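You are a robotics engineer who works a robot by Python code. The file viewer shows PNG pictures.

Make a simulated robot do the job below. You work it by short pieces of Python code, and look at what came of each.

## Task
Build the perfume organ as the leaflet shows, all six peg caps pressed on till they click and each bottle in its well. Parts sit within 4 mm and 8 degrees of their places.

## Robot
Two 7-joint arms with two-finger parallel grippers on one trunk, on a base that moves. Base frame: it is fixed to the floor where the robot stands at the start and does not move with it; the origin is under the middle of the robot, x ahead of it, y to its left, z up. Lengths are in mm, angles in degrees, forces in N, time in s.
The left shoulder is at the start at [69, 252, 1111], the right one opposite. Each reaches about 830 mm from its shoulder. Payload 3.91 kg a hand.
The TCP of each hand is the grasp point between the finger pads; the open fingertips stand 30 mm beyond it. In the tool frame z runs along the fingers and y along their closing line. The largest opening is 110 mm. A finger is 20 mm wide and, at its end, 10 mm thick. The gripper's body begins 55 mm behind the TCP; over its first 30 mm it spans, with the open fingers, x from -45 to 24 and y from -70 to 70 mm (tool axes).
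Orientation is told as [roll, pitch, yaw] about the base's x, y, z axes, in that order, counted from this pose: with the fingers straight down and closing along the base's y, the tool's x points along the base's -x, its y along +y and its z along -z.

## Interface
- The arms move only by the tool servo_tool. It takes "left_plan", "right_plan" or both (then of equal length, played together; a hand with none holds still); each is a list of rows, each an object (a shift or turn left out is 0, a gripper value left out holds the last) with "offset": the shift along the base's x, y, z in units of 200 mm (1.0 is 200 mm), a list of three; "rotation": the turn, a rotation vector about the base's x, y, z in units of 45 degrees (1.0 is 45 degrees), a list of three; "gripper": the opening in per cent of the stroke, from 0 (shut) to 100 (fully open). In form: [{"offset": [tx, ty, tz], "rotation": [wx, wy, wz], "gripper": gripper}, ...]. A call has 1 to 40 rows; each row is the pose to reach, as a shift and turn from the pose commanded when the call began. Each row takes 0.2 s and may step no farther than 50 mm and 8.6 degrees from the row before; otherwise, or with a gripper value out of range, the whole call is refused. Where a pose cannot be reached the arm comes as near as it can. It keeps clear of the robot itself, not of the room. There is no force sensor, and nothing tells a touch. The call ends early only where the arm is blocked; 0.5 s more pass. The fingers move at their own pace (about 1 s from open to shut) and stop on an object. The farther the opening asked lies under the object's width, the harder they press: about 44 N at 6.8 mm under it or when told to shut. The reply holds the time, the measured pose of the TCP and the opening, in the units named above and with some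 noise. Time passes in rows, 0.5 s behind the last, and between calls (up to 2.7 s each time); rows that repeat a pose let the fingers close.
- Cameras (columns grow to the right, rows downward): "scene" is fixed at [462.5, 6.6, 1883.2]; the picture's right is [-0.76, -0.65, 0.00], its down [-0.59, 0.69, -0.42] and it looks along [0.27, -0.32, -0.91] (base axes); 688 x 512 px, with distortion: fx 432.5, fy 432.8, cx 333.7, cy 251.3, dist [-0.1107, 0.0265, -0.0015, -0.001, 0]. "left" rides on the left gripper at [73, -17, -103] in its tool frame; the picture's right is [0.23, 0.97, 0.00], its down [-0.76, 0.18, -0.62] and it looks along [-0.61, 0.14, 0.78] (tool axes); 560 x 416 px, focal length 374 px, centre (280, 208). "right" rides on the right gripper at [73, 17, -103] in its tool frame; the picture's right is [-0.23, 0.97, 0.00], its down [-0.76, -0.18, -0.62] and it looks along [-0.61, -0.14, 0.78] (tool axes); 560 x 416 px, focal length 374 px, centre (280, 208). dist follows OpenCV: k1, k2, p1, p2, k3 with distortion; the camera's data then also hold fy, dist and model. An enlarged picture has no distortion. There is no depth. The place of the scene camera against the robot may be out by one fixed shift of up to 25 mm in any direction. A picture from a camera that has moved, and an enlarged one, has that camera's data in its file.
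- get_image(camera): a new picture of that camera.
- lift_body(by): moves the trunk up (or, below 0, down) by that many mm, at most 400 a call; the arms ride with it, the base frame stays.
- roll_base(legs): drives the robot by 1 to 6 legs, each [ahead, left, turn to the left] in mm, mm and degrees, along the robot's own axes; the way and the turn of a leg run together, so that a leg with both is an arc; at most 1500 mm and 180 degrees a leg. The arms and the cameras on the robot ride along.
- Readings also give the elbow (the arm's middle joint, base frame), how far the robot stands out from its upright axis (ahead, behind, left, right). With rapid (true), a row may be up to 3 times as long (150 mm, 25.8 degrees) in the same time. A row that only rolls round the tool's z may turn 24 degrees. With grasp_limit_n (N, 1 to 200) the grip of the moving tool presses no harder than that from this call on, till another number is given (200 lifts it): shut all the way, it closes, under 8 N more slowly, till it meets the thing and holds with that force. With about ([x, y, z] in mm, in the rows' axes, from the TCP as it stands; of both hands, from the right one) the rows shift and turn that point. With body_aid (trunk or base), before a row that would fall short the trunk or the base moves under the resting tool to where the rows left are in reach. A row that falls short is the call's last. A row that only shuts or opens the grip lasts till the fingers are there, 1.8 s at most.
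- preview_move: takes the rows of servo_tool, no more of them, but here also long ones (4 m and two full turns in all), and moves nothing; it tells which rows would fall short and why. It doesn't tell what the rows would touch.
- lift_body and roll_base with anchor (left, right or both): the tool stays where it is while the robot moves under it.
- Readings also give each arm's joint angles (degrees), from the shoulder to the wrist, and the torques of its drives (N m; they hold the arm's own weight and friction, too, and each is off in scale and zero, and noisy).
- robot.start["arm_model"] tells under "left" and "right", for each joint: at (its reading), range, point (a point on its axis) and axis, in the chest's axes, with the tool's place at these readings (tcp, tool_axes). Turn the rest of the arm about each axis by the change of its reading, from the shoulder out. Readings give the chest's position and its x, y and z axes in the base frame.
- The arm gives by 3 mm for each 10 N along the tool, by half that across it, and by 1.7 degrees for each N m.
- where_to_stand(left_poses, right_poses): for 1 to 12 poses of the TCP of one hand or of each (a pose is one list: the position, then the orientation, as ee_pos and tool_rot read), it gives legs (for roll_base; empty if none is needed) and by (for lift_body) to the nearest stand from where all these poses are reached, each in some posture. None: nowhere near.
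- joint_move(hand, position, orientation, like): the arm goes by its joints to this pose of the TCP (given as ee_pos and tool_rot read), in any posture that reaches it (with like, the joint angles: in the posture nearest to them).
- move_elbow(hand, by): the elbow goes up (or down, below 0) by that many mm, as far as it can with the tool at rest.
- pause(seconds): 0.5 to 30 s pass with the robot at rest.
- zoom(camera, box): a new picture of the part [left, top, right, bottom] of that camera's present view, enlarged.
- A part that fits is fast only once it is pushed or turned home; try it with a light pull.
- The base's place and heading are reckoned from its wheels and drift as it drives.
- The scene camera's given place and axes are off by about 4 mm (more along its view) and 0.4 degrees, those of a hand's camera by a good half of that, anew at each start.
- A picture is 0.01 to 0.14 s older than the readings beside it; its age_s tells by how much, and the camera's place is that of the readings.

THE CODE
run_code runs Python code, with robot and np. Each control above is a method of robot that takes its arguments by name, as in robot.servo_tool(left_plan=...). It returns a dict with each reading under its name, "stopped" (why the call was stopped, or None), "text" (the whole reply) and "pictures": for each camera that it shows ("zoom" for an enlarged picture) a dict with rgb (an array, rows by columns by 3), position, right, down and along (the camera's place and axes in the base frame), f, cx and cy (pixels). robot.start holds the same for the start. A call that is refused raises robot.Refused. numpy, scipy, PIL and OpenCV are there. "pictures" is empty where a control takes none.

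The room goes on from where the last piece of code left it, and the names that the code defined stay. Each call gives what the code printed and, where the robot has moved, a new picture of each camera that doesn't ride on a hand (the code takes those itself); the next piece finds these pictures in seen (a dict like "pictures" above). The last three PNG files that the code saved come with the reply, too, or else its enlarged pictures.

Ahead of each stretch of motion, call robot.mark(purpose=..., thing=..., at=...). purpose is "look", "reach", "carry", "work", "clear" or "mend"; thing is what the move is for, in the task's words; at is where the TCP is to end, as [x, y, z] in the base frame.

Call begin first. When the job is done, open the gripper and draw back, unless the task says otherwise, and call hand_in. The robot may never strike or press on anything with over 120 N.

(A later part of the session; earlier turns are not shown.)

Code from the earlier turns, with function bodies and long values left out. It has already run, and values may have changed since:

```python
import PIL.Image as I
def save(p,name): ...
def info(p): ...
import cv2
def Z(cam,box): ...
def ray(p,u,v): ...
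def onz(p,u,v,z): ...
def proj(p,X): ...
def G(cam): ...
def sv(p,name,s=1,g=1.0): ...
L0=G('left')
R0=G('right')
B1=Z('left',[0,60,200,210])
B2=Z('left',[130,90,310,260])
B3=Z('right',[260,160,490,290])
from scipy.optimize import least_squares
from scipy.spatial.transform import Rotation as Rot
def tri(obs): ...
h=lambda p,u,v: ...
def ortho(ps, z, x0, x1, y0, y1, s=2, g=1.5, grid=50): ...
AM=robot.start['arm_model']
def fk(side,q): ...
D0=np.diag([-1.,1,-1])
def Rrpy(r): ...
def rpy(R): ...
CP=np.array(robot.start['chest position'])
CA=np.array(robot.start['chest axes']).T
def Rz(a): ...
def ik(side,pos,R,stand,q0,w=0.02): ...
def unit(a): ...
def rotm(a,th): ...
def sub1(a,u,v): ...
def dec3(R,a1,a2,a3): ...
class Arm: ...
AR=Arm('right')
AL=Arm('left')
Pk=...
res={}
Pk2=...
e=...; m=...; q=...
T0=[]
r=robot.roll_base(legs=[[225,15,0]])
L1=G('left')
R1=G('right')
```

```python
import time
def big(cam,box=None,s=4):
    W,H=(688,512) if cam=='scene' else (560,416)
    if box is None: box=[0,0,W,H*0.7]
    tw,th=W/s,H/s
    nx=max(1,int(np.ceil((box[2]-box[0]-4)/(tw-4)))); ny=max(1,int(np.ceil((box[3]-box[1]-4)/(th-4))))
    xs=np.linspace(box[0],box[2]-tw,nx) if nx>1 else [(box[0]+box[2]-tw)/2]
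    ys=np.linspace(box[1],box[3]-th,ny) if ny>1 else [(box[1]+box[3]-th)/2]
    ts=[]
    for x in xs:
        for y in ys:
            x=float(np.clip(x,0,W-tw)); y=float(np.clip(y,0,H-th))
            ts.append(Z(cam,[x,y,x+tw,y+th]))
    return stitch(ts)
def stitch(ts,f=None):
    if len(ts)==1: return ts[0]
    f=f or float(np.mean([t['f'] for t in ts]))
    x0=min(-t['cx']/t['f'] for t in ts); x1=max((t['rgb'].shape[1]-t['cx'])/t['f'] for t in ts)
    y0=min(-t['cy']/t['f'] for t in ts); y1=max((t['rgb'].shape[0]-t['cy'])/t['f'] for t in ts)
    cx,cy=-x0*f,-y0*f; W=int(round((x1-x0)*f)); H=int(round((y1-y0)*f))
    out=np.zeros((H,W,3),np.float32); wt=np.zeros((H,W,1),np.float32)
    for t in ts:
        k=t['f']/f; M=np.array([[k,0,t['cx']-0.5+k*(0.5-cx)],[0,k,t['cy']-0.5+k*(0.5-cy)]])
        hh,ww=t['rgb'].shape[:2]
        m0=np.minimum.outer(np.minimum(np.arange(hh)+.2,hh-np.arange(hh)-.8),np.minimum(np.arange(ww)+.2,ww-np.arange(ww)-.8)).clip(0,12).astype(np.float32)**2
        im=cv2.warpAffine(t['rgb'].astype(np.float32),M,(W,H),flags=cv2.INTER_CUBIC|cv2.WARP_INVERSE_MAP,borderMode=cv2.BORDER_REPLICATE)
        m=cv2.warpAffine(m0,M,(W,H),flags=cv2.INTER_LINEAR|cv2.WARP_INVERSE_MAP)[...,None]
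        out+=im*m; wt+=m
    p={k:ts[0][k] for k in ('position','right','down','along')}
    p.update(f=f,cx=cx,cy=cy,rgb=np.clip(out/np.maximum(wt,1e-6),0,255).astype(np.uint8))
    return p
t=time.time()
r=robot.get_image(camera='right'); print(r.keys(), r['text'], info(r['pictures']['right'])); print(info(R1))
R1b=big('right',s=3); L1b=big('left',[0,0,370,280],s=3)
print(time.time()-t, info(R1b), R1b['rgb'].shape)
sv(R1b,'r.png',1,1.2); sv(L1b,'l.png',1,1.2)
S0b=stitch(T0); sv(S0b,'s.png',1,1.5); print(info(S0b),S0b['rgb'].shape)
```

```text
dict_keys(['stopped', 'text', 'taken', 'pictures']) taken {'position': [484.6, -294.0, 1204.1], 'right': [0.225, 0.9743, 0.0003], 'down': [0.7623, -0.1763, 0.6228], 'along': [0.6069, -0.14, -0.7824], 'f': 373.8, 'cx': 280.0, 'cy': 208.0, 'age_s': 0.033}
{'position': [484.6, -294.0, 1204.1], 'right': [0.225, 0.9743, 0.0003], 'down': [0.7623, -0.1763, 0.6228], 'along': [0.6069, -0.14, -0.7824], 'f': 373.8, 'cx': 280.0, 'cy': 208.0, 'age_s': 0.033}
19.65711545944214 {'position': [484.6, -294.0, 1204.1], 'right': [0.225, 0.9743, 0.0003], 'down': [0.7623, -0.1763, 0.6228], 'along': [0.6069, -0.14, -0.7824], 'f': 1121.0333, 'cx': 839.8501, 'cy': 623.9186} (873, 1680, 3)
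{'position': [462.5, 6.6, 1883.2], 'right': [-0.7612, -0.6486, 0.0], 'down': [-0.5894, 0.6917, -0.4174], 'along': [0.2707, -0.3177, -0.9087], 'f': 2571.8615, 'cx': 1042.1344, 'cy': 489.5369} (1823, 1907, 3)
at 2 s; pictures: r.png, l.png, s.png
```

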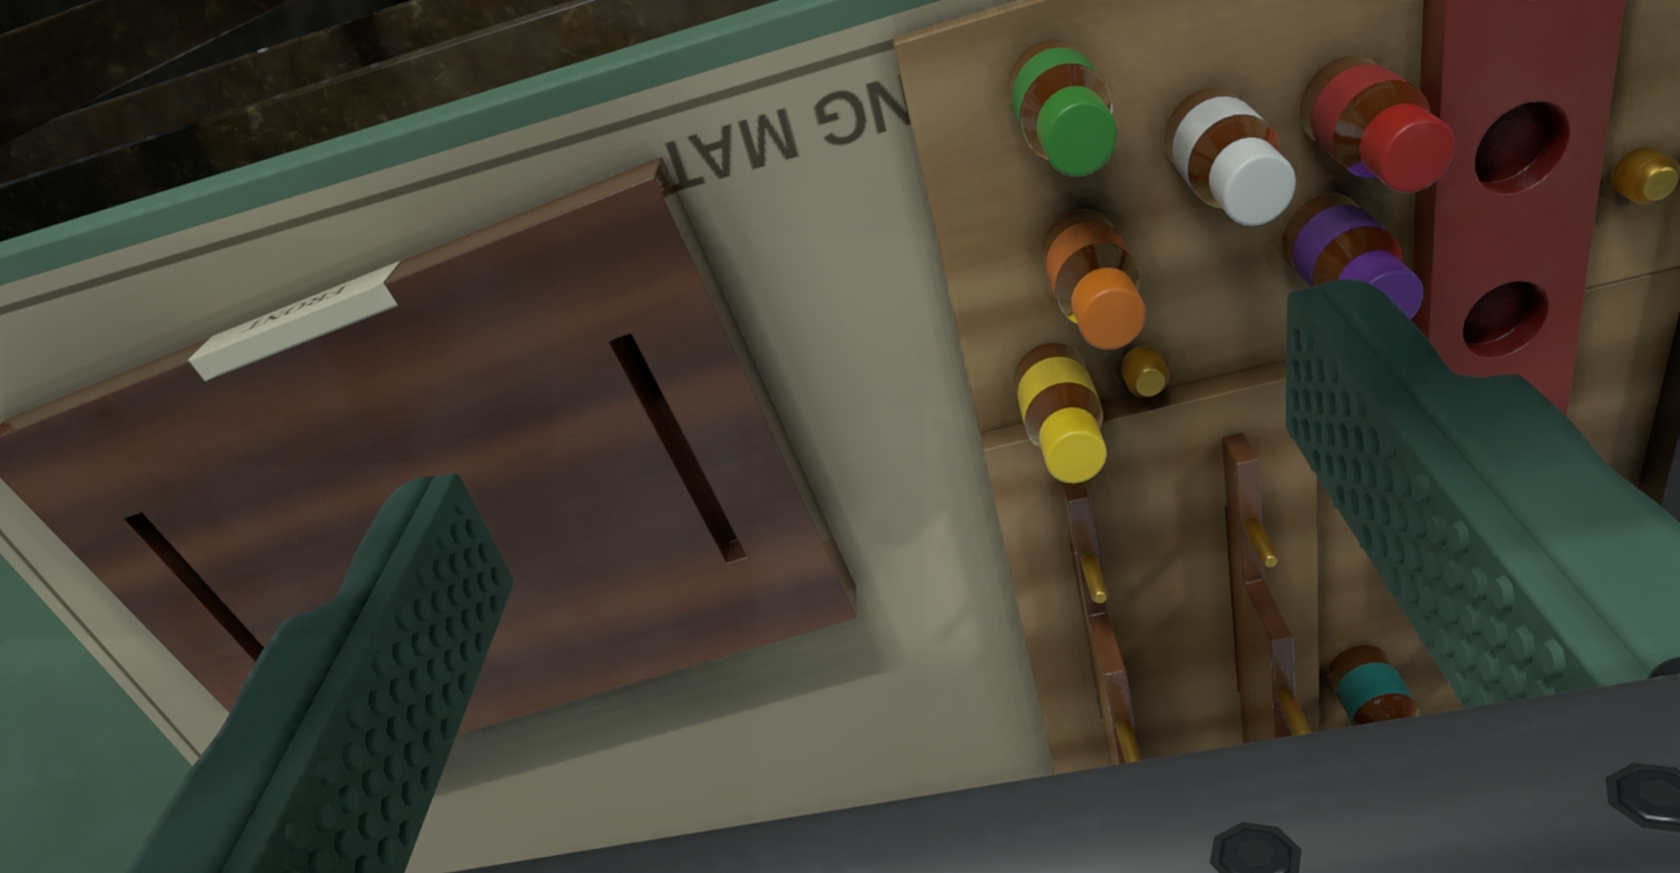

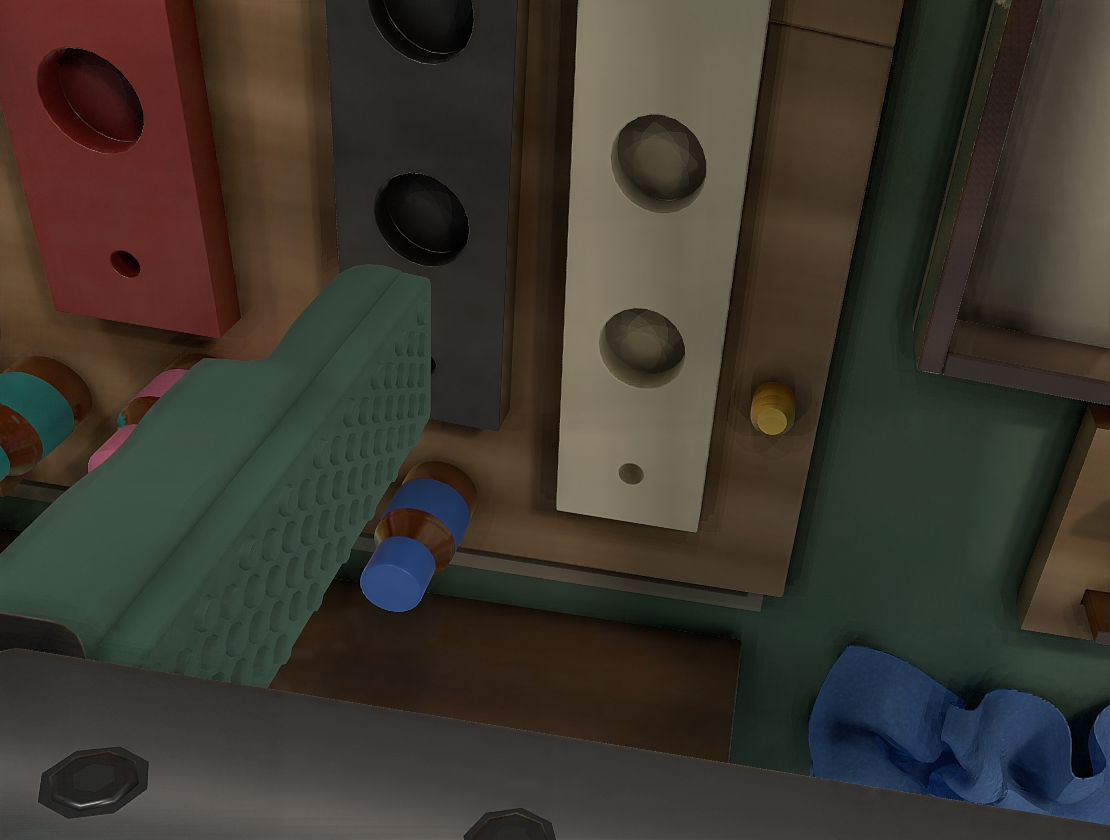

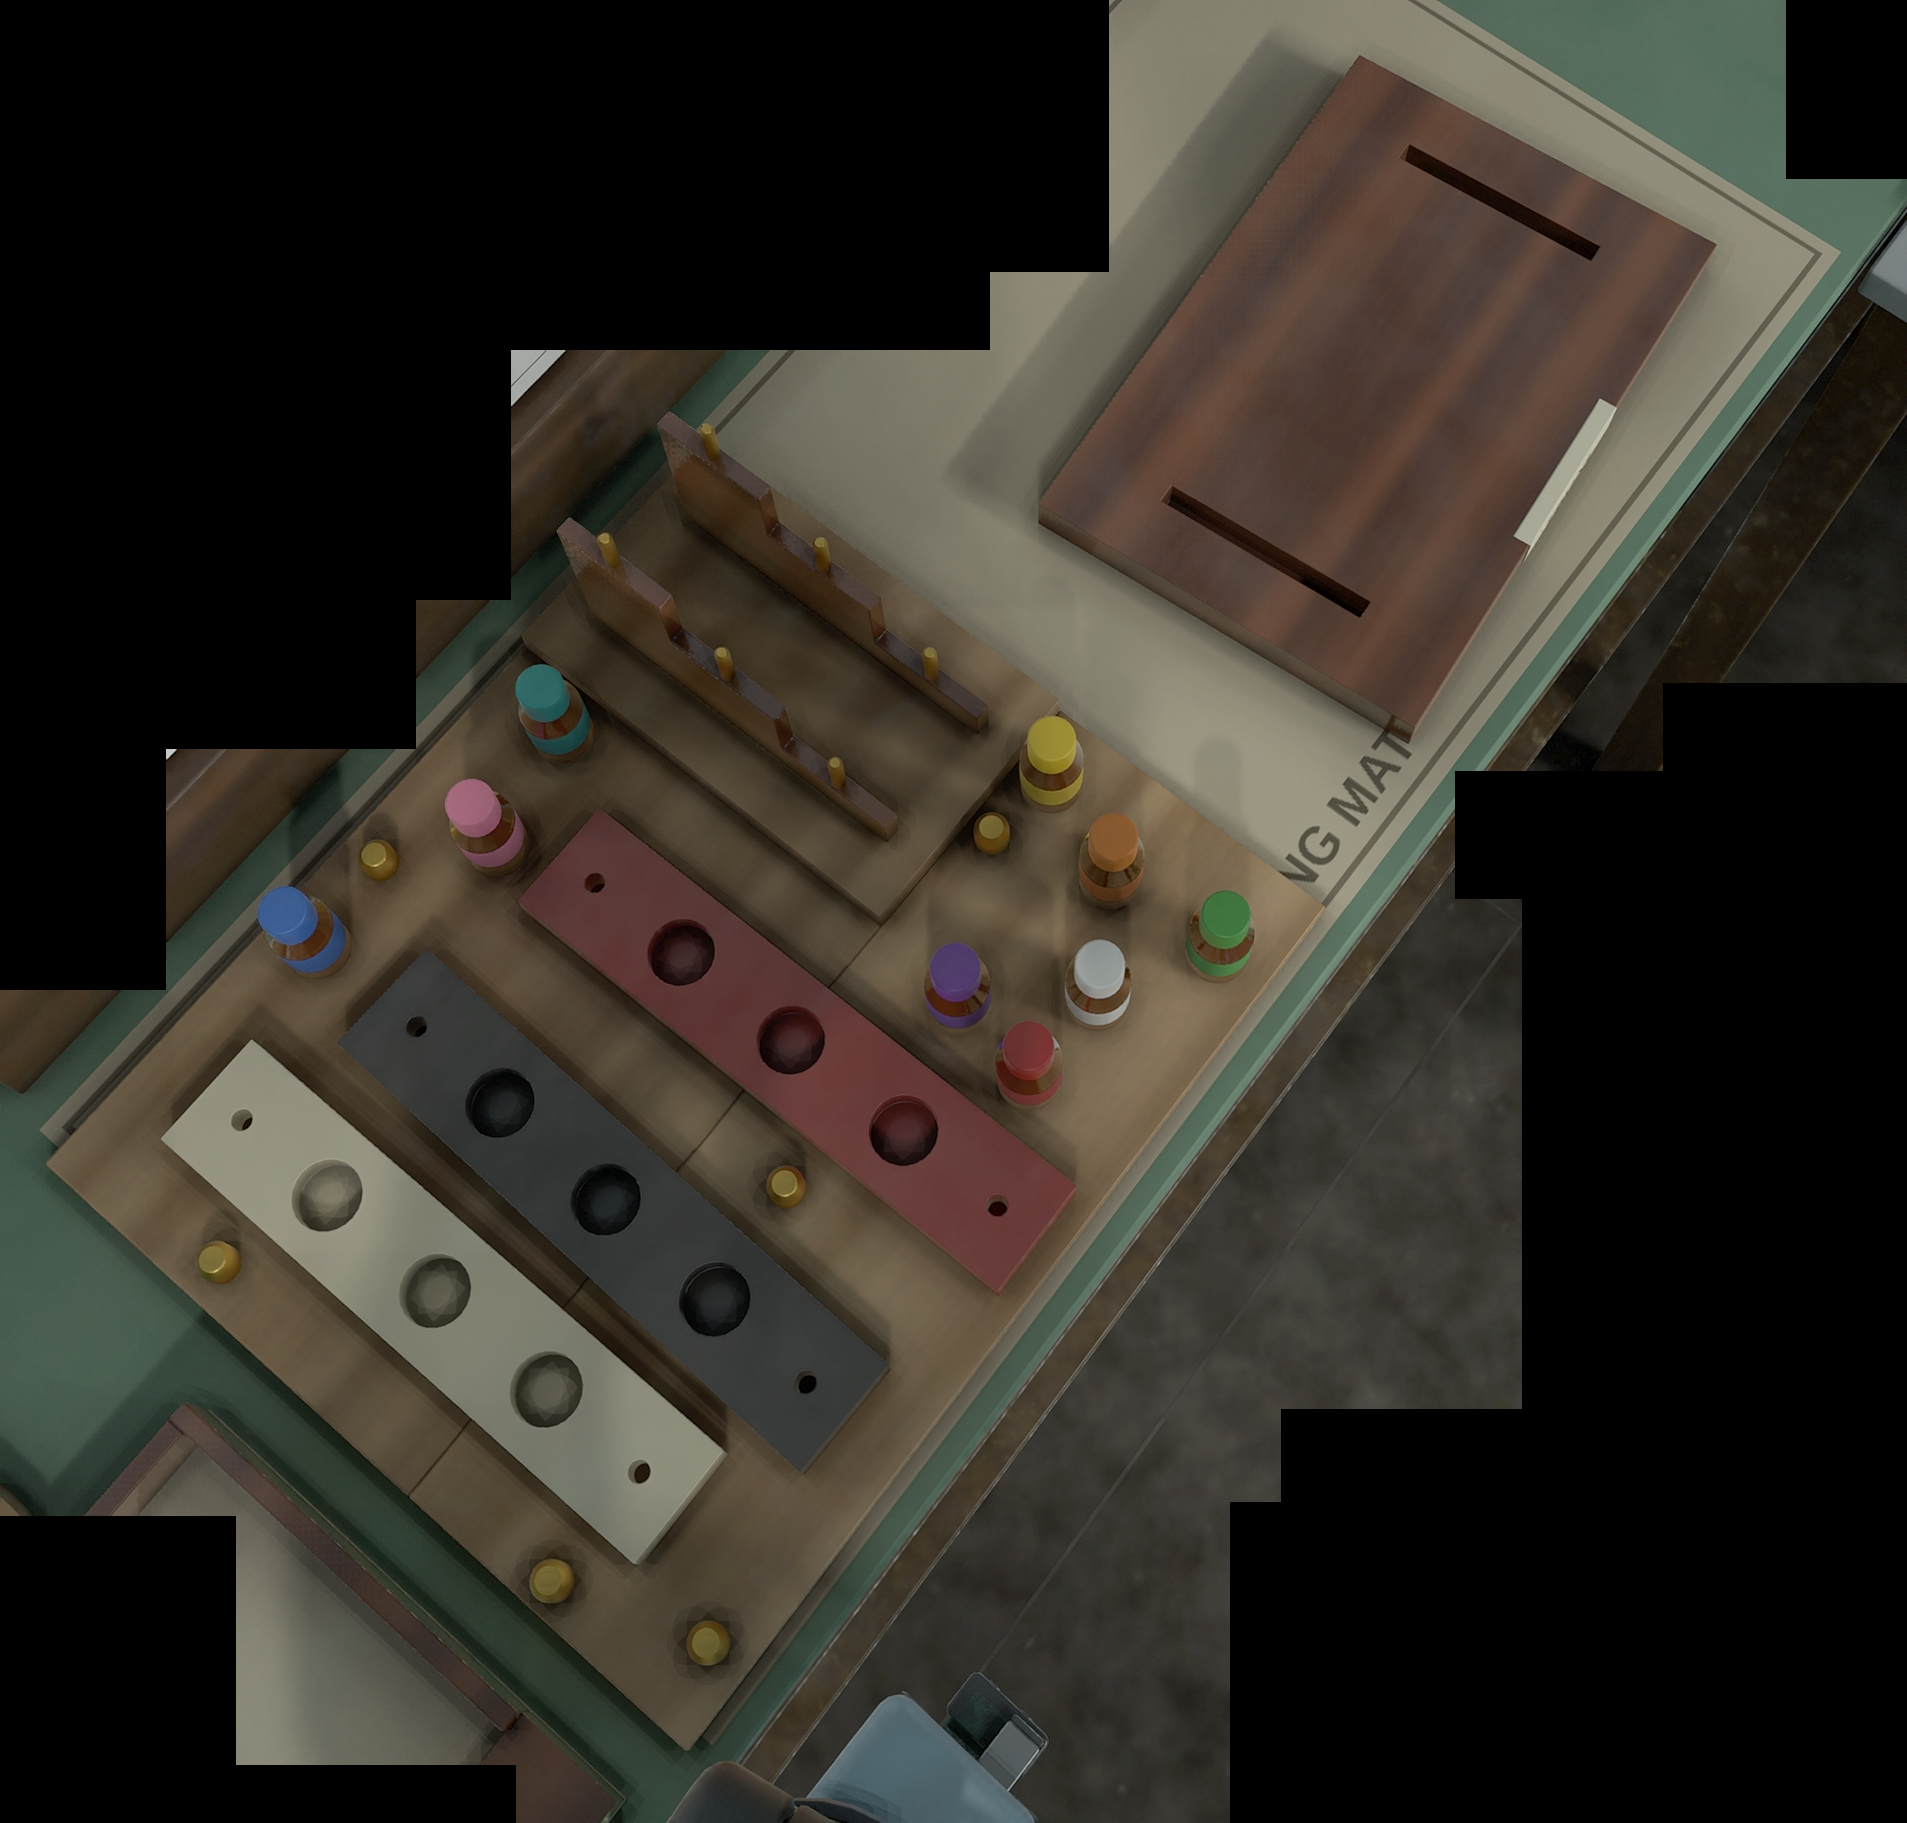

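```python
print(info(L1))
CM={'right':(np.array([73,17,-103.]),np.array([[-0.23,0.97,0],[-0.76,-0.18,-0.62],[-0.61,-0.14,0.78]])),'left':(np.array([73,-17,-103.]),np.array([[0.23,0.97,0],[-0.76,0.18,-0.62],[-0.61,0.14,0.78]]))}
def camR(p): 
    U,_,Vt=np.linalg.svd(np.array([p['right'],p['down'],p['along']],float).T); return U@Vt
for nm,p,pos,ro in (('r0',R0,robot.start['right_ee_pos'],robot.start['right_tool_rot']),('r1',R1,[558.9,-309.5,1101.5],[0,0,.1]),('l0',L0,robot.start['left_ee_pos'],robot.start['left_tool_rot']),('l1',L1,[691.1,96.5,1077.3],[0,.1,.1])):
    Rt=Rrpy(ro); print(nm,Rt.T@(np.array(p['position'])-pos),(Rt.T@camR(p)).T.ravel().round(4).tolist())
print(robot.start['right_ee_pos'],robot.start['right_tool_rot'],robot.start['right_joint angles'])
def crop(p,u,v,w=60,s=4,g=1.4):
    a=cv2.warpAffine(p['rgb'],np.array([[1/s,0,u-w-0.5+0.5/s],[0,1/s,v-w-0.5+0.5/s]]),(2*w*s,2*w*s),flags=cv2.INTER_CUBIC|cv2.WARP_INVERSE_MAP)
    return np.ascontiguousarray((255*(a/255.)**(1/g)).astype(np.uint8))
```

```text
{'position': [617.6, 80.0, 1178.7], 'right': [-0.2296, 0.9732, 0.0002], 'down': [0.7618, 0.1796, 0.6224], 'along': [0.6057, 0.1431, -0.7827], 'f': 373.8, 'cx': 280.0, 'cy': 208.0, 'age_s': 0.021}
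r0 [  74.22   18.2  -103.43] [-0.2289, 0.9734, 0.0008, -0.7607, -0.1784, -0.6241, -0.6074, -0.1435, 0.7813]
r1 [  74.27   15.63 -102.6 ] [-0.2268, 0.9739, -0.0003, -0.762, -0.1776, -0.6228, -0.6066, -0.141, 0.7824]
l0 [  73.48  -17.7  -103.67] [0.2277, 0.9737, -0.0024, -0.76, 0.1762, -0.6256, -0.6087, 0.1442, 0.7802]
l1 [  73.71  -16.37 -101.27] [0.2279, 0.9737, 0.0002, -0.761, 0.1783, -0.6237, -0.6073, 0.142, 0.7816]
[336.1, -325.7, 1102.1] [0.0, -0.1, 0.0] [21.2, 116.7, 33.6, 129.0, -54.3, 90.7, -130.9]
at 2 s; pictures: none, as the robot has not moved
```

```python
OB={'S':(S0b,{'bFR':(1360,56),'bNR':(1716,244),'bNL':(1412,725),'bFL':(1040,503),'sR_fr':(1410,145),'sR_nr':(1600,247),'sR_nl':(1591,260),'sR_fl':(1401,157),'sL_fr':(1171,486),'sL_nr':(1370,603),'sL_nl':(1360,617),'sL_fl':(1161,499),
'lFR':(1601,399),'lFL':(1514,536),'tNR':(1325,907),'tNL':(686,1749),'tFL':(47,1163),'kNR':(1058,702),'yellow':(1051,739),'orange':(1113,837),'green':(1225,914),'white':(1099,963),'red':(1028,1046),'blue':(283,909),
'c1':(991,826),'c2':(784,1183),'c4':(212,1259),'c5':(546,1580),'c6':(706,1644),'rw3':(681,952),'rw2':(791,1040),'rw1':(903,1130),'rh2':(594,883),'rh1':(997,1205),'kw3':(500,1102),'kh1':(807,1382),'cw3':(327,1195),'cw2':(435,1291),'cw1':(546,1389),'ch2':(242,1120),'ch1':(639,1471),'pR1':(930,653),'pL1':(835,763),'cFL':(162,1139),'cFR':(252,1040),'rFR':(600,811),'rFL':(519,902)}),
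'R1':(R1b,{'bNL':(663,178),'bFL':(857,616),'sL_nl':(631,334),'sL_nr':(610,341),'sL_fl':(746,557),'sL_fr':(726,563),'sR_nl':(141,513),'sR_nr':(125,519),'lFL':(398,303),'lFR':(206,381),'tNR':(894,44),'kNR':(983,450),'green':(1081,140),'white':(1259,190),'red':(1421,156),'orange':(1113,314),'yellow':(1075,452),'c1':(1150,380),'c2':(1660,183),'rw1':(1522,146),'rw2':(1505,318),'pR1':(1100,596),'pL1':(1271,560)}),
'L1':(L1b,{'rw3':(90,100),'rh2':(125,264),'kw3':(421,219),'cw2':(658,163),'cw3':(642,347),'ch2':(630,474),'cFR':(557,511),'cFL':(697,532),'c4':(771,419),'blue':(394,582),'tFL':(783,596),'rFR':(56,311),'rFL':(219,337)})}
def cvt(src,dst,u,v): return ((u/2-src['cx'])/src['f']*dst['f']+dst['cx'],(v/2-src['cy'])/src['f']*dst['f']+dst['cy'])
OB['L0']=(B2,{'kh1':(124.5,118),'ch1':(271.5,200),'cw1':(262.5,282.5),'c6':(355,91),'c5':(381,219),'tNL':(442,51),'rh1':cvt(B1,B2,292,254)})
OB['R0']=(B3,{'green':(323.5,244.5),'tNR':(209,150),'bNL':(64,218.5)})
def withpose(p,d):
    q=dict(p); R=Rot.from_rotvec(np.radians(d[3:6])).as_matrix()@camR(p)
    q['position']=np.array(p['position'])+d[:3]; q['right'],q['down'],q['along']=R.T; return q
names=sorted({k for c,(p,o) in OB.items() if c!='S' for k in o})
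X0={k:tri([(p,*o[k]) for c,(p,o) in OB.items() if k in o])[0] for k in names}
cams=list(OB)
sig={'S':[15,15,15,.4,.4,.4],'R1':[2,2,2,.25,.25,.25],'L1':[2,2,2,.25,.25,.25],'R0':[4,4,2,.25,.25,.4],'L0':[4,4,2,.25,.25,.4]}
def f(x):
    r=[]; X=dict(zip(names,x[30:].reshape(-1,3)))
    for i,c in enumerate(cams):
        p,o=OB[c]; q=withpose(p,x[6*i:6*i+6]); ks=[k for k in o if k in X]
        r+=list((proj(q,[X[k] for k in ks])-np.array([o[k] for k in ks])).ravel()/1.0); r+=list(x[6*i:6*i+6]/sig[c])
    for grp in (['rw3','rw2','rw1','rh1','rh2','kw3','kh1','cw1','cw2','cw3','ch1','ch2','cFL','cFR','rFL','rFR'],['bNL','bFL','sL_nl','sL_nr','sL_fl','sL_fr','sR_nl','sR_nr'],['green','white','red','orange','yellow','blue'],['c1','c2','c4','c5','c6'],['tNR','tNL','tFL']):
        z=np.array([X[k][2] for k in grp]); r+=list((z-z.mean())/0.2)
    return np.array(r)
s=least_squares(f,np.r_[np.zeros(30),np.concatenate([X0[k] for k in names])],loss='soft_l1')
print(np.sqrt(np.mean(s.fun**2)))
for i,c in enumerate(cams): print(c,s.x[6*i:6*i+6])
X=dict(zip(names,s.x[30:].reshape(-1,3)))
for k in names: print(k,X[k])
DP={c:s.x[6*i:6*i+6] for i,c in enumerate(cams)}
Sc=withpose(S0b,DP['S'])
```

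```text
0.677146102333077
S [ -5.    -2.79 -21.48  -0.17  -0.37   0.07]
R1 [-1.08  0.49  1.9   0.15 -0.21 -0.01]
L1 [ 2.62  0.12 -0.33 -0.12  0.06 -0.06]
L0 [-2.23 -2.18  0.37 -0.07 -0.06  0.21]
R0 [-0.27 -0.27 -1.49 -0.03  0.13  0.14]
bFL [ 765.64 -350.5   841.69]
bNL [ 579.54 -373.15  841.67]
blue [862.31 -11.49 887.13]
c1 [ 684.97 -226.01  843.13]
c2 [652.06 -64.99 843.17]
c4 [799.5   98.28 843.16]
c5 [621.27  95.39 843.16]
c6 [562.4   72.83 843.19]
cFL [848.37  80.75 844.93]
cFR [850.75  31.6  844.94]
ch1 [621.26  46.69 844.92]
ch2 [830.06  55.08 844.94]
cw1 [667.92  48.6  844.91]
cw2 [725.58  50.93 844.93]
cw3 [783.02  53.26 844.92]
green [ 583.59 -248.39  887.18]
kNR [ 701.38 -287.4   838.39]
kh1 [595.31 -16.65 844.93]
kw3 [757.69 -15.25 844.91]
lFL [ 599.31 -473.37  839.26]
lFR [ 608.68 -549.95  844.15]
orange [ 635.85 -243.77  887.17]
pL1 [ 740.91 -196.1   884.68]
pR1 [ 743.3  -256.03  884.58]
rFL [810.03 -77.13 844.94]
rFR [ 812.49 -125.69  844.93]
red [ 608.81 -158.51  887.26]
rh1 [ 583.37 -112.26  844.92]
rh2 [ 792.12 -102.49  844.92]
rw1 [ 629.85 -110.01  844.9 ]
rw2 [ 687.5  -107.52  844.91]
rw3 [ 745.15 -104.73  844.91]
sL_fl [ 726.6  -386.64  841.67]
sL_fr [ 727.41 -394.82  841.67]
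sL_nl [ 626.84 -399.09  841.69]
sL_nr [ 627.58 -407.03  841.69]
sR_nl [ 653.52 -607.22  841.69]
sR_nr [ 654.52 -615.13  841.68]
tFL [882.32 117.93 827.78]
tNL [545.15 103.99 827.76]
tNR [ 561.47 -292.85  827.78]
white [ 608.19 -201.46  887.21]
yellow [ 680.65 -259.28  887.14]
at 2 s; pictures: none, as the robot has not moved
```

```python
def onplane(p,u,v,P0,n):
    o,d=ray(p,u,v); return o+d*((np.array(P0)-o)@n)/(d@n)
ex=Rz(2.35)[:,0]; ey=Rz(2.35)[:,1]
P0=X['pR1'].copy(); P0[2]=838.4
for nm,(u,v),off in [('n top',(977,720),3.5),('n bot',(979,733),3.5),('s2 top',(870,610),3.5),('s2 bot',(876,643),3.5),('s3 top',(761,501),3.5),('s3 bot',(769,536),3.5),('far top',(659,424),3.5),('far topR',(669,412),-3.5),('p1',(930,653),0),('p2',(821,543),0),('p3',(707,429),0)]:
    Pp=onplane(Sc,u,v,P0+off*ey,ey)-P0; print(nm,round(Pp@ex,1),round(Pp[2],1))
a=np.hstack([crop(S0b,720,470,70,5,1.7),crop(S0b,930,660,70,5,1.7)]); b=np.hstack([crop(R1b,1090,330,140,2,1.5),crop(R1b,1640,180,40,7,1.5)]);
I.fromarray(a).save('a.png'); I.fromarray(b).save('b.png')
c=np.hstack([crop(B2,370,150,100,3,1.3),crop(L1b,420,540,100,3,1.3)]); I.fromarray(c).save('c.png')
```

```text
n top -26.4 18.5
n bot -27.0 3.5
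s2 top 28.1 56.3
s2 bot 27.7 20.5
s3 top 82.0 89.9
s3 bot 82.3 55.1
far top 136.2 91.8
far topR 137.3 90.3
p1 0.0 45.6
p2 54.5 80.5
p3 109.8 114.5
at 2 s; pictures: a.png, b.png, c.png
```

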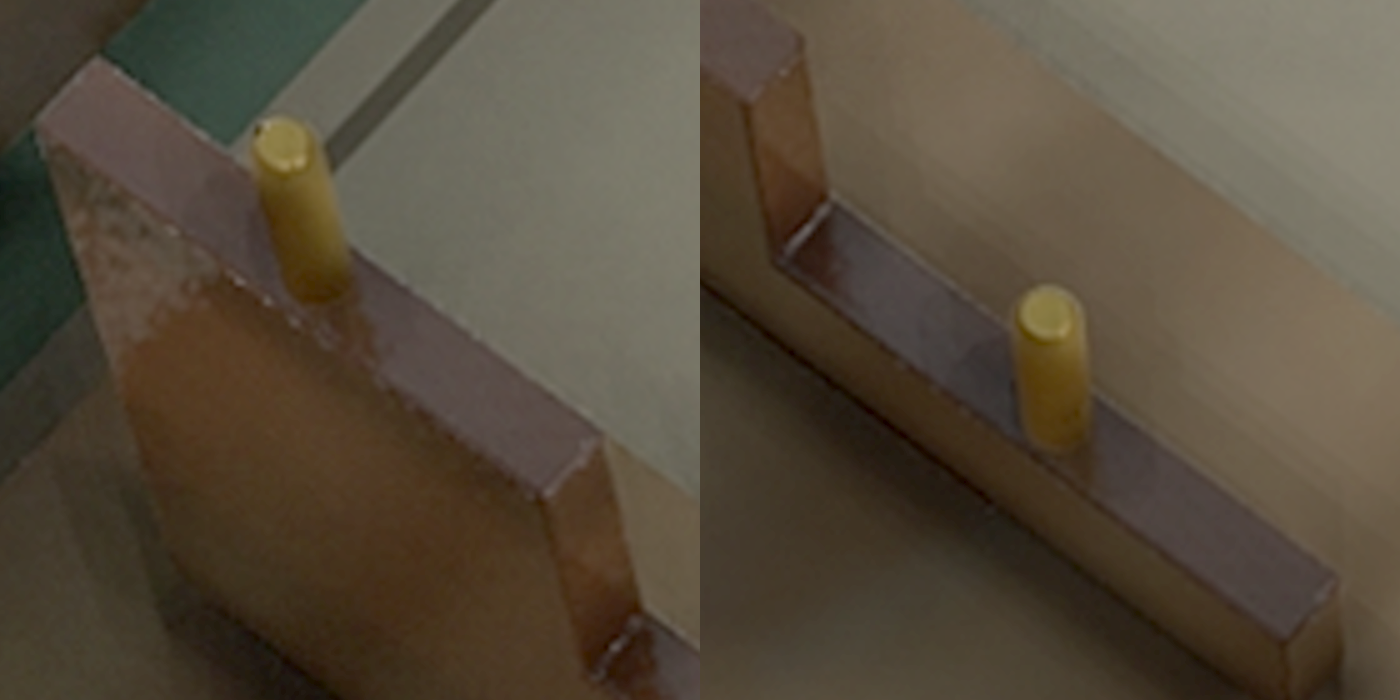

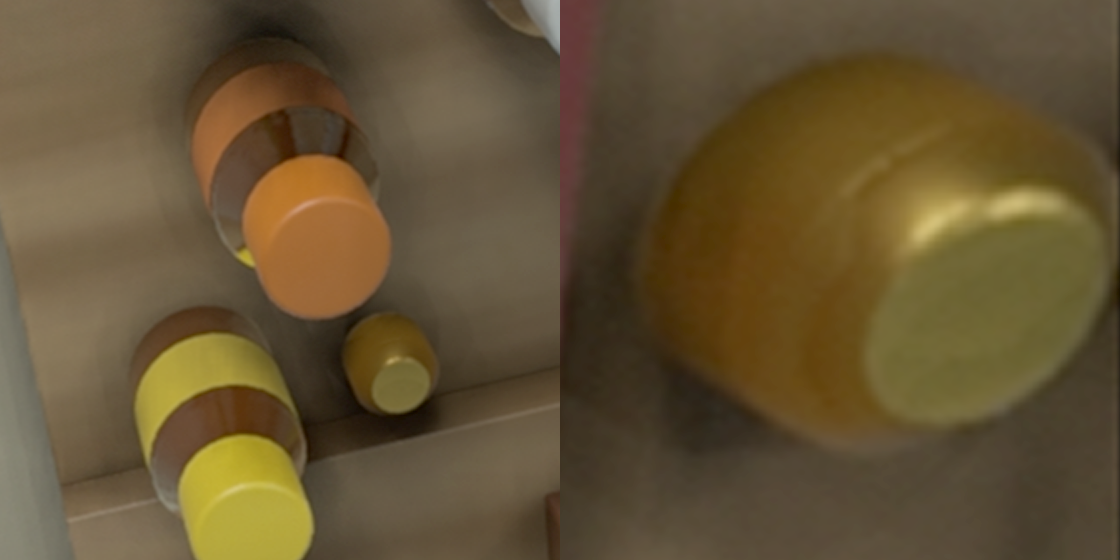

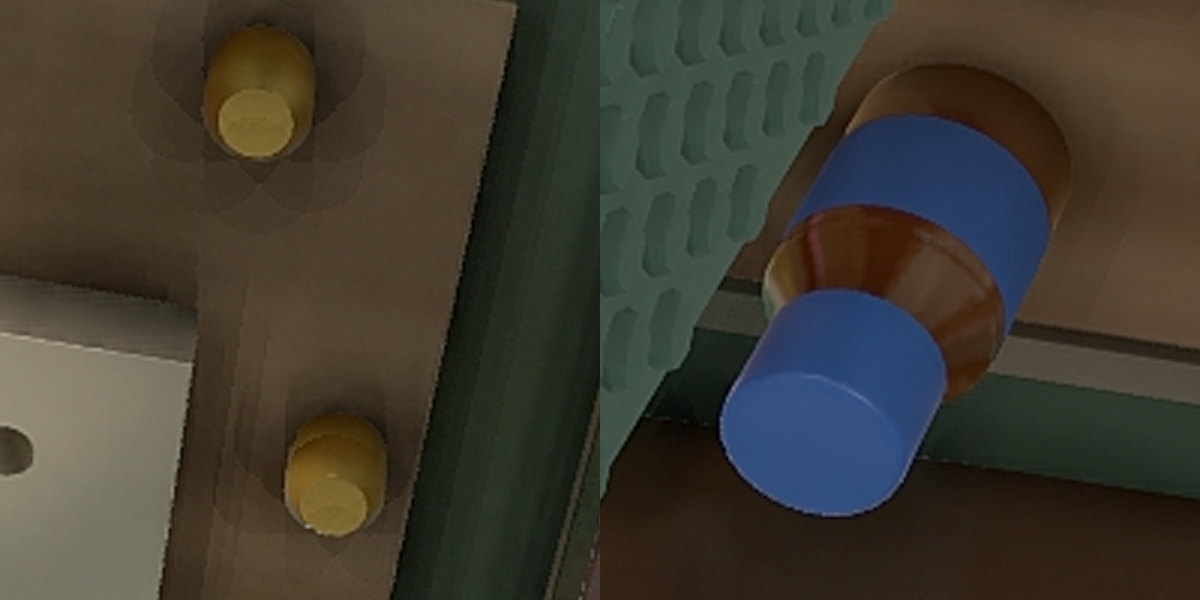

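```python
src=r'''
from scipy.ndimage import map_coordinates, gaussian_filter1d
def seg(a,b,n):
    a=np.array(a,float);b=np.array(b,float); t=(np.arange(n)+.5)/n; t=0.04+0.92*t
    return a+t[:,None]*(b-a), np.tile((b-a)/np.linalg.norm(b-a),(n,1))
def circ(x,y,z,r,n):
    t=(np.arange(n)+.3)*2*np.pi/n
    return np.c_[x+r*np.cos(t),y+r*np.sin(t),np.full(n,z)], np.c_[-np.sin(t),np.cos(t),np.zeros(n)]
def sil(x,y,z0,z1,r,c,n):
    d=c[:2]-[x,y]; a=np.arctan2(d[1],d[0]); b=np.arccos(min(1,r/max(np.hypot(*d),1e-6)))
    return [seg([x+r*np.cos(a+s*b),y+r*np.sin(a+s*b),z0],[x+r*np.cos(a+s*b),y+r*np.sin(a+s*b),z1],n) for s in (1,-1)]
def rect(x0,x1,y0,y1,z,nx,ny):
    return [seg([x0,y0,z],[x1,y0,z],nx),seg([x0,y1,z],[x1,y1,z],nx),seg([x0,y0,z],[x0,y1,z],ny),seg([x1,y0,z],[x1,y1,z],ny)]
def m_plate(P,c):
    D,W,T,sl,sw,sx,sy=[P[k] for k in ('pD','pW','pT','sl','sw','sx','hy')]
    E=rect(-D/2,D/2,-W/2,W/2,0,30,40)
    for s in (1,-1): E+=rect(sx-sl/2,sx+sl/2,s*sy-sw/2,s*sy+sw/2,0,30,6)
    return E,[('b',-D/2,D/2,-W/2,W/2,-T,0),('b',-D/2-3,-D/2+9,-40,40,-T,1.5)]
def m_shelf(P,c):
    L,w,t,hr,wr,wp,hy=[P[k] for k in ('hL','hw','ht','hr','wr','wp','hy')]
    E=rect(-w/2,w/2,-L/2,L/2,0,10,40)+rect(-w/2,w/2,-L/2,L/2,-t,5,14)
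    for s in (1,-1): E.append(circ(0,s*hy,0,hr,20))
    for s in (1,0,-1): E.append(circ(0,s*wp,0,wr,36))
    for sx in (1,-1):
        for sy in (1,-1): E.append(seg([sx*w/2,sy*L/2,0],[sx*w/2,sy*L/2,-t],4))
    return E,[('b',-w/2,w/2,-L/2,L/2,-t,0)]
def m_stand(P,c):
    p,t,h1,dh,ph,pr,tl,td=[P[k] for k in ('sp','st','sh','sd','ph','pr','tl','td')]
    E=[];O=[]
    for i in range(3):
        x=(i-1)*p; h=h1+i*dh; hb=0 if i==0 else h-dh
        E+=rect(x-p/2,x+p/2,-t/2,t/2,h,12,5)
        for s in (1,-1): E.append(seg([x-p/2,s*t/2,hb],[x-p/2,s*t/2,h],8))
        E+=sil(x,0,h+1,h+ph-2,pr,c,8); E.append(circ(x,0,h+ph,P['pr2'],14))
        O+=[('b',x-p/2,1.5*p,-t/2,t/2,0,h),('c',x,0,h,h+ph-1.5,pr)]
    for s in (1,-1): E.append(seg([1.5*p,s*t/2,0],[1.5*p,s*t/2,h],14))
    if P.get('tenon',0):
        E+=rect(-1.5*p,1.5*p,-t/2,t/2,0,14,5)[2:]+rect(-tl/2,tl/2,-t/2,t/2,-td,20,5)
        for s in (1,-1):
            for sx in (1,-1): E+=[seg([sx*tl/2,s*t/2,0],[sx*tl/2,s*t/2,-td],5),seg([sx*tl/2,s*t/2,0],[sx*1.5*p,s*t/2,0],8)]
    O.append(('b',-tl/2,tl/2,-t/2,t/2,-td,1))
    return E,O
def m_cap(P,c):
    r,h1,r2,h=[P[k] for k in ('cr','ch1','cr2','ch')]
    return [circ(0,0,h,r2,28),circ(0,0,0,r,28)]+sil(0,0,0.5,h1,r,c,8),[('c',0,0,0,h1,r),('c',0,0,0,h,r2)]
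def m_bottle(P,c):
    r,rl,l0,l1,rc,c0,h=[P[k] for k in ('br','bl','bl0','bl1','bc','bc0','bh')]
    E=[circ(0,0,h-.3,rc-.15,36),circ(0,0,c0,rc,30),circ(0,0,l0,rl,36),circ(0,0,l1,rl,36),circ(0,0,0.3,r,24)]+sil(0,0,l0,l1,rl,c,10)+sil(0,0,c0,h-1,rc,c,10)+sil(0,0,1,l0,r,c,4)
    return E,[('c',0,0,0,l1+2,r),('c',0,0,l0,l1,rl),('c',0,0,l1,c0,rc),('c',0,0,c0,h-.3,rc-.1)]
def m_tray(P,c):
    return rect(-P['tD']/2,P['tD']/2,-P['tW']/2,P['tW']/2,0,40,40),[('b',-P['tD']/2,P['tD']/2,-P['tW']/2,P['tW']/2,-5,0)]
def m_rack(P,c):
    return rect(-P['kD']/2,P['kD']/2,-P['kW']/2,P['kW']/2,0,24,20),[('b',-P['kD']/2,P['kD']/2,-P['kW']/2,P['kW']/2,-13,0)]
MOD=dict(plate=m_plate,shelf=m_shelf,stand=m_stand,cap=m_cap,bottle=m_bottle,tray=m_tray,rack=m_rack)
def poseR(v): return Rot.from_euler('xyz',v[3:6],degrees=True).as_matrix()
def hit(O,c,Pts,sh=0.25):
    d=Pts-c; L=np.linalg.norm(d,axis=1); out=np.zeros(len(Pts),bool); d=np.where(np.abs(d)<1e-9,1e-9,d)
    for o in O:
        if o[0]=='b':
            lo=np.array(o[1::2])+sh; hi=np.array(o[2::2])-sh
            t0=(lo-c)/d; t1=(hi-c)/d; a=np.minimum(t0,t1).max(1); b=np.maximum(t0,t1).min(1)
        else:
            _,x,y,z0,z1,r=o; r=r-sh; e=c[:2]-[x,y]
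            A=(d[:,:2]**2).sum(1); B=d[:,:2]@e; C=e@e-r*r; q=B*B-A*C; s=np.sqrt(np.maximum(q,0))
            t0=(z0+sh-c[2])/d[:,2]; t1=(z1-sh-c[2])/d[:,2]
            a=np.maximum((-B-s)/A,np.minimum(t0,t1)); b=np.minimum((-B+s)/A,np.maximum(t0,t1)); b=np.where(q>0,b,-9)
        out|=(a<b)&(a<1)&(b>0)
    return out
def grip_prims(op):
    o=op/2; O=[('b',-47,26,-72,72,-95,-53),('b',-40,40,-45,45,-230,-95)]
    for s in (1,-1):
        for (xh,th,z0,z1) in ((11,11,8,30.7),(12.5,20,-25,10),(16,24,-56,-25)):
            y=sorted([s*(o-1.0),s*(o+th)]); O.append(('b',-xh,xh,y[0],y[1],z0,z1))
    return O
class View:
    def __init__(s,p,cam,op=110,d=None,objs=None):
        s.p=p; s.cam=cam; s.op=op; s.R0=camR(p); s.t0=np.array(p['position'],float); s.d=np.zeros(6) if d is None else np.array(d,float)
        s.objs=objs; s.occ=[]; s.im=None; s.masks=[]
    def Rt(s,d=None):
        d=s.d if d is None else d
        return Rot.from_rotvec(np.radians(d[3:])).as_matrix()@s.R0, s.t0+d[:3]
    def proj(s,Xw,d=None):
        R,t=s.Rt(d); c=(np.atleast_2d(Xw)-t)@R
        return c[:,:2]/c[:,2:]*s.p['f']+[s.p['cx'],s.p['cy']]
    def pic(s): return withpose(s.p,s.d)
    def tool(s,d=None):
        R,t=s.Rt(d); Rt=R@HE[s.cam][1].T; return Rt,t-Rt@HE[s.cam][0]
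    def img(s):
        if s.im is None: s.im=[cv2.GaussianBlur(np.sqrt(s.p['rgb'][...,k].astype(np.float32)+8)*16,(0,0),0.8) for k in range(3)]
        return s.im
def edges(kind,v,P,c):
    R=poseR(v); E,O=MOD[kind](P,R.T@(c-v[:3]))
    return np.concatenate([e[0] for e in E])@R.T+v[:3], np.concatenate([e[1] for e in E])@R.T
def visible(V,Xw,W,P):
    R,t=V.Rt(); ok=((Xw-t)@R[:,2])>20; uv=V.proj(Xw); hh,ww=V.p['rgb'].shape[:2]
    ok&=(uv[:,0]>6)&(uv[:,0]<ww-6)&(uv[:,1]>6)&(uv[:,1]<hh-6)
    if not ok.any(): return ok
    ok[ok]=V.p['rgb'][uv[ok,1].astype(int),uv[ok,0].astype(int)].sum(1)>0
    for n,(kind,v) in W.items():
        Ro=poseR(v); c=Ro.T@(t-v[:3]); ok&=~hit(MOD[kind](P,c)[1],c,(Xw-v[:3])@Ro)
    gs=list(V.occ)
    if V.cam!='scene': gs.append((*V.tool(),V.op))
    for i,(Rt,tt,op) in enumerate(gs):
        O=grip_prims(op)
        if V.cam!='scene' and i==len(gs)-1: O=O[:1]+O[2:]
        else: O=O+[('b',40,100,-10,45,-150,-80)]
        ok&=~hit(O,Rt.T@(t-tt),(Xw-tt)@Rt,0)
    for m in V.masks: ok&=~((uv[:,0]>m[0])&(uv[:,0]<m[2])&(uv[:,1]>m[1])&(uv[:,1]<m[3]))
    return ok
def measure(V,name,W,P,wmm,thr=2.0):
    kind,v=W[name]; R,t=V.Rt(); Xw,T=edges(kind,v,P,t); ok=visible(V,Xw,W,P); idx=np.where(ok)[0]
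    if len(idx)==0: return None
    Xw=Xw[idx]; uv=V.proj(Xw); tg=V.proj(Xw+0.1*T[idx])-uv; k=V.p['f']/((Xw-t)@R[:,2]); good=np.linalg.norm(tg,axis=1)>0.012*k
    tg=unit(tg+1e-12); n=np.c_[-tg[:,1],tg[:,0]]; km=np.median(k); w=max(2.0,wmm*km); ss=np.arange(-w-2,w+2.01,0.5)
    prof=0
    for a in (-2,-1,0,1,2):
        q=uv[:,None,:]+ss[None,:,None]*n[:,None,:]+a*max(0.7,0.1*km)*tg[:,None,:]-0.5
        prof=prof+np.stack([map_coordinates(im,[q[...,1],q[...,0]],order=1,mode='nearest') for im in V.img()],-1)/5
    g=np.linalg.norm(gaussian_filter1d(prof,1.6,axis=1,order=1,mode='nearest')*2,axis=2)
    pk=np.zeros_like(g,bool); pk[:,3:-3]=(g[:,3:-3]>=g[:,2:-4])&(g[:,3:-3]>g[:,4:-2])
    sc=np.where(pk,g*np.exp(-0.5*(ss/w)**2*1.5),0); j=sc.argmax(1); ar=np.arange(len(j)); j=np.clip(j,1,len(ss)-2)
    a,b,c=g[ar,j-1],g[ar,j],g[ar,j+1]; s0=ss[j]+0.25*(a-c)/np.minimum(a-2*b+c,-1e-6)
    good&=(sc.max(1)>0)&(b>thr)
    if good.sum()<3: return None
    return dict(idx=idx[good],uv=(uv+s0[:,None]*n)[good],n=n[good],w=np.clip(b[good]/6,0.3,1),k=k[good])
def fit(views,W,P,free,wins=(2,1,0.6),prior=None,objs=None,verbose=True,sigpx=0.8):
    # free: list of ('P',key) | ('O',name or tuple of names,axis) | ('V',i,axis)
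    def get(fr):
        if fr[0]=='P': return P[fr[1]]
        if fr[0]=='O': return W[fr[1] if isinstance(fr[1],str) else fr[1][0]][1][fr[2]]
        return views[fr[1]].d[fr[2]]
    def put(fr,x):
        if fr[0]=='P': P[fr[1]]=x
        elif fr[0]=='O':
            for n in ([fr[1]] if isinstance(fr[1],str) else fr[1]): W[n][1][fr[2]]=x
        else: views[fr[1]].d[fr[2]]=x
    xi=np.array([get(fr) for fr in free],float)
    for wmm in wins:
        M=[]
        for i,V in enumerate(views):
            for n in (V.objs or objs or W):
                if n not in W: continue
                m=measure(V,n,W,P,wmm)
                if m: M.append((i,n,m))
        def res1(i,n,m):
            V=views[i]; Xw=edges(*W[n],P,V.Rt()[1])[0][m['idx']]
            return ((V.proj(Xw)-m['uv'])*m['n']).sum(1)*m['w']/np.hypot(sigpx,0.08*m['k'])
        def pri():
            x=np.array([get(fr) for fr in free]); r=list((x-xi)/20.)
            return np.array(r+(list(prior()) if prior else []))
        for it in range(4):
            rs=[res1(*e) for e in M]; p0=pri(); r0=np.concatenate(rs+[p0]); off=np.cumsum([0]+[len(r) for r in rs]); J=np.zeros((len(r0),len(free)))
            for j,fr in enumerate(free):
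                x=get(fr); put(fr,x+1e-3)
                for e,(i,n,m) in enumerate(M):
                    if (fr[0]=='P' and fr[1] in USE[W[n][0]]) or (fr[0]=='V' and fr[1]==i) or (fr[0]=='O' and (n==fr[1] or (not isinstance(fr[1],str) and n in fr[1]))):
                        J[off[e]:off[e+1],j]=(res1(i,n,m)-rs[e])/1e-3
                J[off[-1]:,j]=(pri()-p0)/1e-3; put(fr,x)
            cs=max(1.0,1.5*np.median(np.abs(r0[:off[-1]]))) if off[-1] else 1
            wt=np.ones(len(r0)); wt[:off[-1]]=1/(1+(r0[:off[-1]]/cs)**2)
            H=J.T@(J*wt[:,None]); dx=-np.linalg.solve(H,J.T@(wt*r0))
            for fr,e in zip(free,dx): put(fr,get(fr)+e)
    if verbose: print('fit n',off[-1],'med',round(float(np.median(np.abs(r0[:off[-1]]))),2),{f'{i}:{n}':len(m['idx']) for i,n,m in M} if len(M)<14 else '')
    return dict(zip(free,np.sqrt(np.diag(np.linalg.inv(H)))))
USE=dict(plate=('pD','pW','pT','sl','sw','sx','hy'),shelf=('hL','hw','ht','hr','wr','wp','hy'),stand=('sp','st','sh','sd','ph','pr','pr2','tl','td'),cap=('cr','ch1','cr2','ch'),bottle=('br','bl','bl0','bl1','bc','bc0','bh'),tray=('tD','tW'),rack=('kD','kW'))
def overlay(V,W,P,name=None,s=1,g=1.4,box=None,objs=None):
    a=V.p['rgb']; x0,y0=0,0
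    if box is not None: x0,y0=max(0,int(box[0])),max(0,int(box[1])); a=a[y0:int(box[3]),x0:int(box[2])]
    a=(255*(a/255.)**(1/g)).astype(np.uint8); a=np.ascontiguousarray(cv2.resize(a,None,fx=s,fy=s,interpolation=cv2.INTER_CUBIC if s>=1 else cv2.INTER_AREA))
    for n in (objs or W):
        Xw,_=edges(*W[n],P,V.Rt()[1]); ok=visible(V,Xw,W,P)
        for u,v in V.proj(Xw[ok]) if ok.any() else []:
            cv2.circle(a,(int(((u-x0)*s-.5)*16),int(((v-y0)*s-.5)*16)),18,(0,255,255),-1,cv2.LINE_AA,4)
    if name: I.fromarray(a).save(name)
    return a
'''
open('fw.py','w').write(src); exec(src)
def orth(M):
    U,_,Vt=np.linalg.svd(M); return U@Vt
HE={'right':[np.array([73,17,-103.]),orth(np.array([[-0.2268,0.9739,0],[-0.7613,-0.1773,-0.6237],[-0.6074,-0.1414,0.7817]]).T)],
    'left':[np.array([73,-17,-103.]),orth(np.array([[0.2268,0.9739,0],[-0.7613,0.1773,-0.6237],[-0.6074,0.1414,0.7817]]).T)]}
P=dict(pD=187.5,pW=277,pT=18,sl=100.5,sw=8.2,sx=0,hy=104.5,hL=249,hw=49,ht=17,hr=4.1,wr=13.4,wp=57.7,sp=54.7,st=7.2,sh=20,sd=35,ph=25,pr=2.9,pr2=2.2,tl=99,td=12,cr=7.4,ch1=11.5,cr2=4.8,ch=15.4,br=12.5,bl=12.7,bl0=12,bl1=32,bc=9.8,bc0=42,bh=59.4,tD=337.4,tW=397.2,kD=196,kW=122)
Wd={}
def setO(n,kind,x,y,z,yaw=0): Wd[n]=(kind,np.array([x,y,z,0,0,yaw],float))
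def ang(a,b): return np.degrees(np.arctan2(b[1]-a[1],b[0]-a[0]))
cL=(X['sL_fl']+X['sL_fr']+X['sL_nl']+X['sL_nr'])/4; yp=7.15
c=cL-104.5*Rz(yp)[:,1]; setO('plate','plate',c[0],c[1],841.7,yp)
c=(X['tNR']+X['tFL'])/2; setO('tray','tray',c[0],c[1],827.8,2.35)
c=X['kNR']+Rz(2.35)@[98,61,0]; setO('rack','rack',c[0],c[1],840,2.35)
for n,k in (('stR','pR1'),('stL','pL1')):
    c=X[k]+54.7*ex; setO(n,'stand',c[0],c[1],840,2.35)
for n,(a,b) in dict(shR=((594,883),(997,1205)),shK=((416,1027),(807,1382)),shC=((242,1120),(639,1471))).items():
    a=onz(Sc,*a,844.9); b=onz(Sc,*b,844.9); c=(a+b)/2; setO(n,'shelf',c[0],c[1],844.9,ang(b,a)-90)
for n,uv in dict(yellow=(1051,739),orange=(1113,837),green=(1225,914),white=(1099,963),purple=(955,967),red=(1028,1046),teal=(540,687),pink=(470,802),blue=(283,909)).items():
    c=onz(Sc,*uv,887.2); setO(n,'bottle',c[0],c[1],827.8)
for n,uv in dict(c1=(991,826),c2=(784,1183),c3=(373,853),c4=(212,1259),c5=(546,1580),c6=(706,1644)).items():
    c=onz(Sc,*uv,843.2); setO(n,'cap',c[0],c[1],827.8)
vS=View(S0b,'scene',d=DP['S']); vR1=View(R1b,'right',d=DP['R1']); vL1=View(L1b,'left',d=DP['L1']); vL0=View(stitch([B1,B2]),'left',d=DP['L0']); vR0=View(B3,'right',d=DP['R0'])
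overlay(vS,Wd,P,'s.png'); overlay(vR1,Wd,P,'r.png'); overlay(vL1,Wd,P,'l.png');
```

```text
at 2 s; pictures: s.png, r.png, l.png
```

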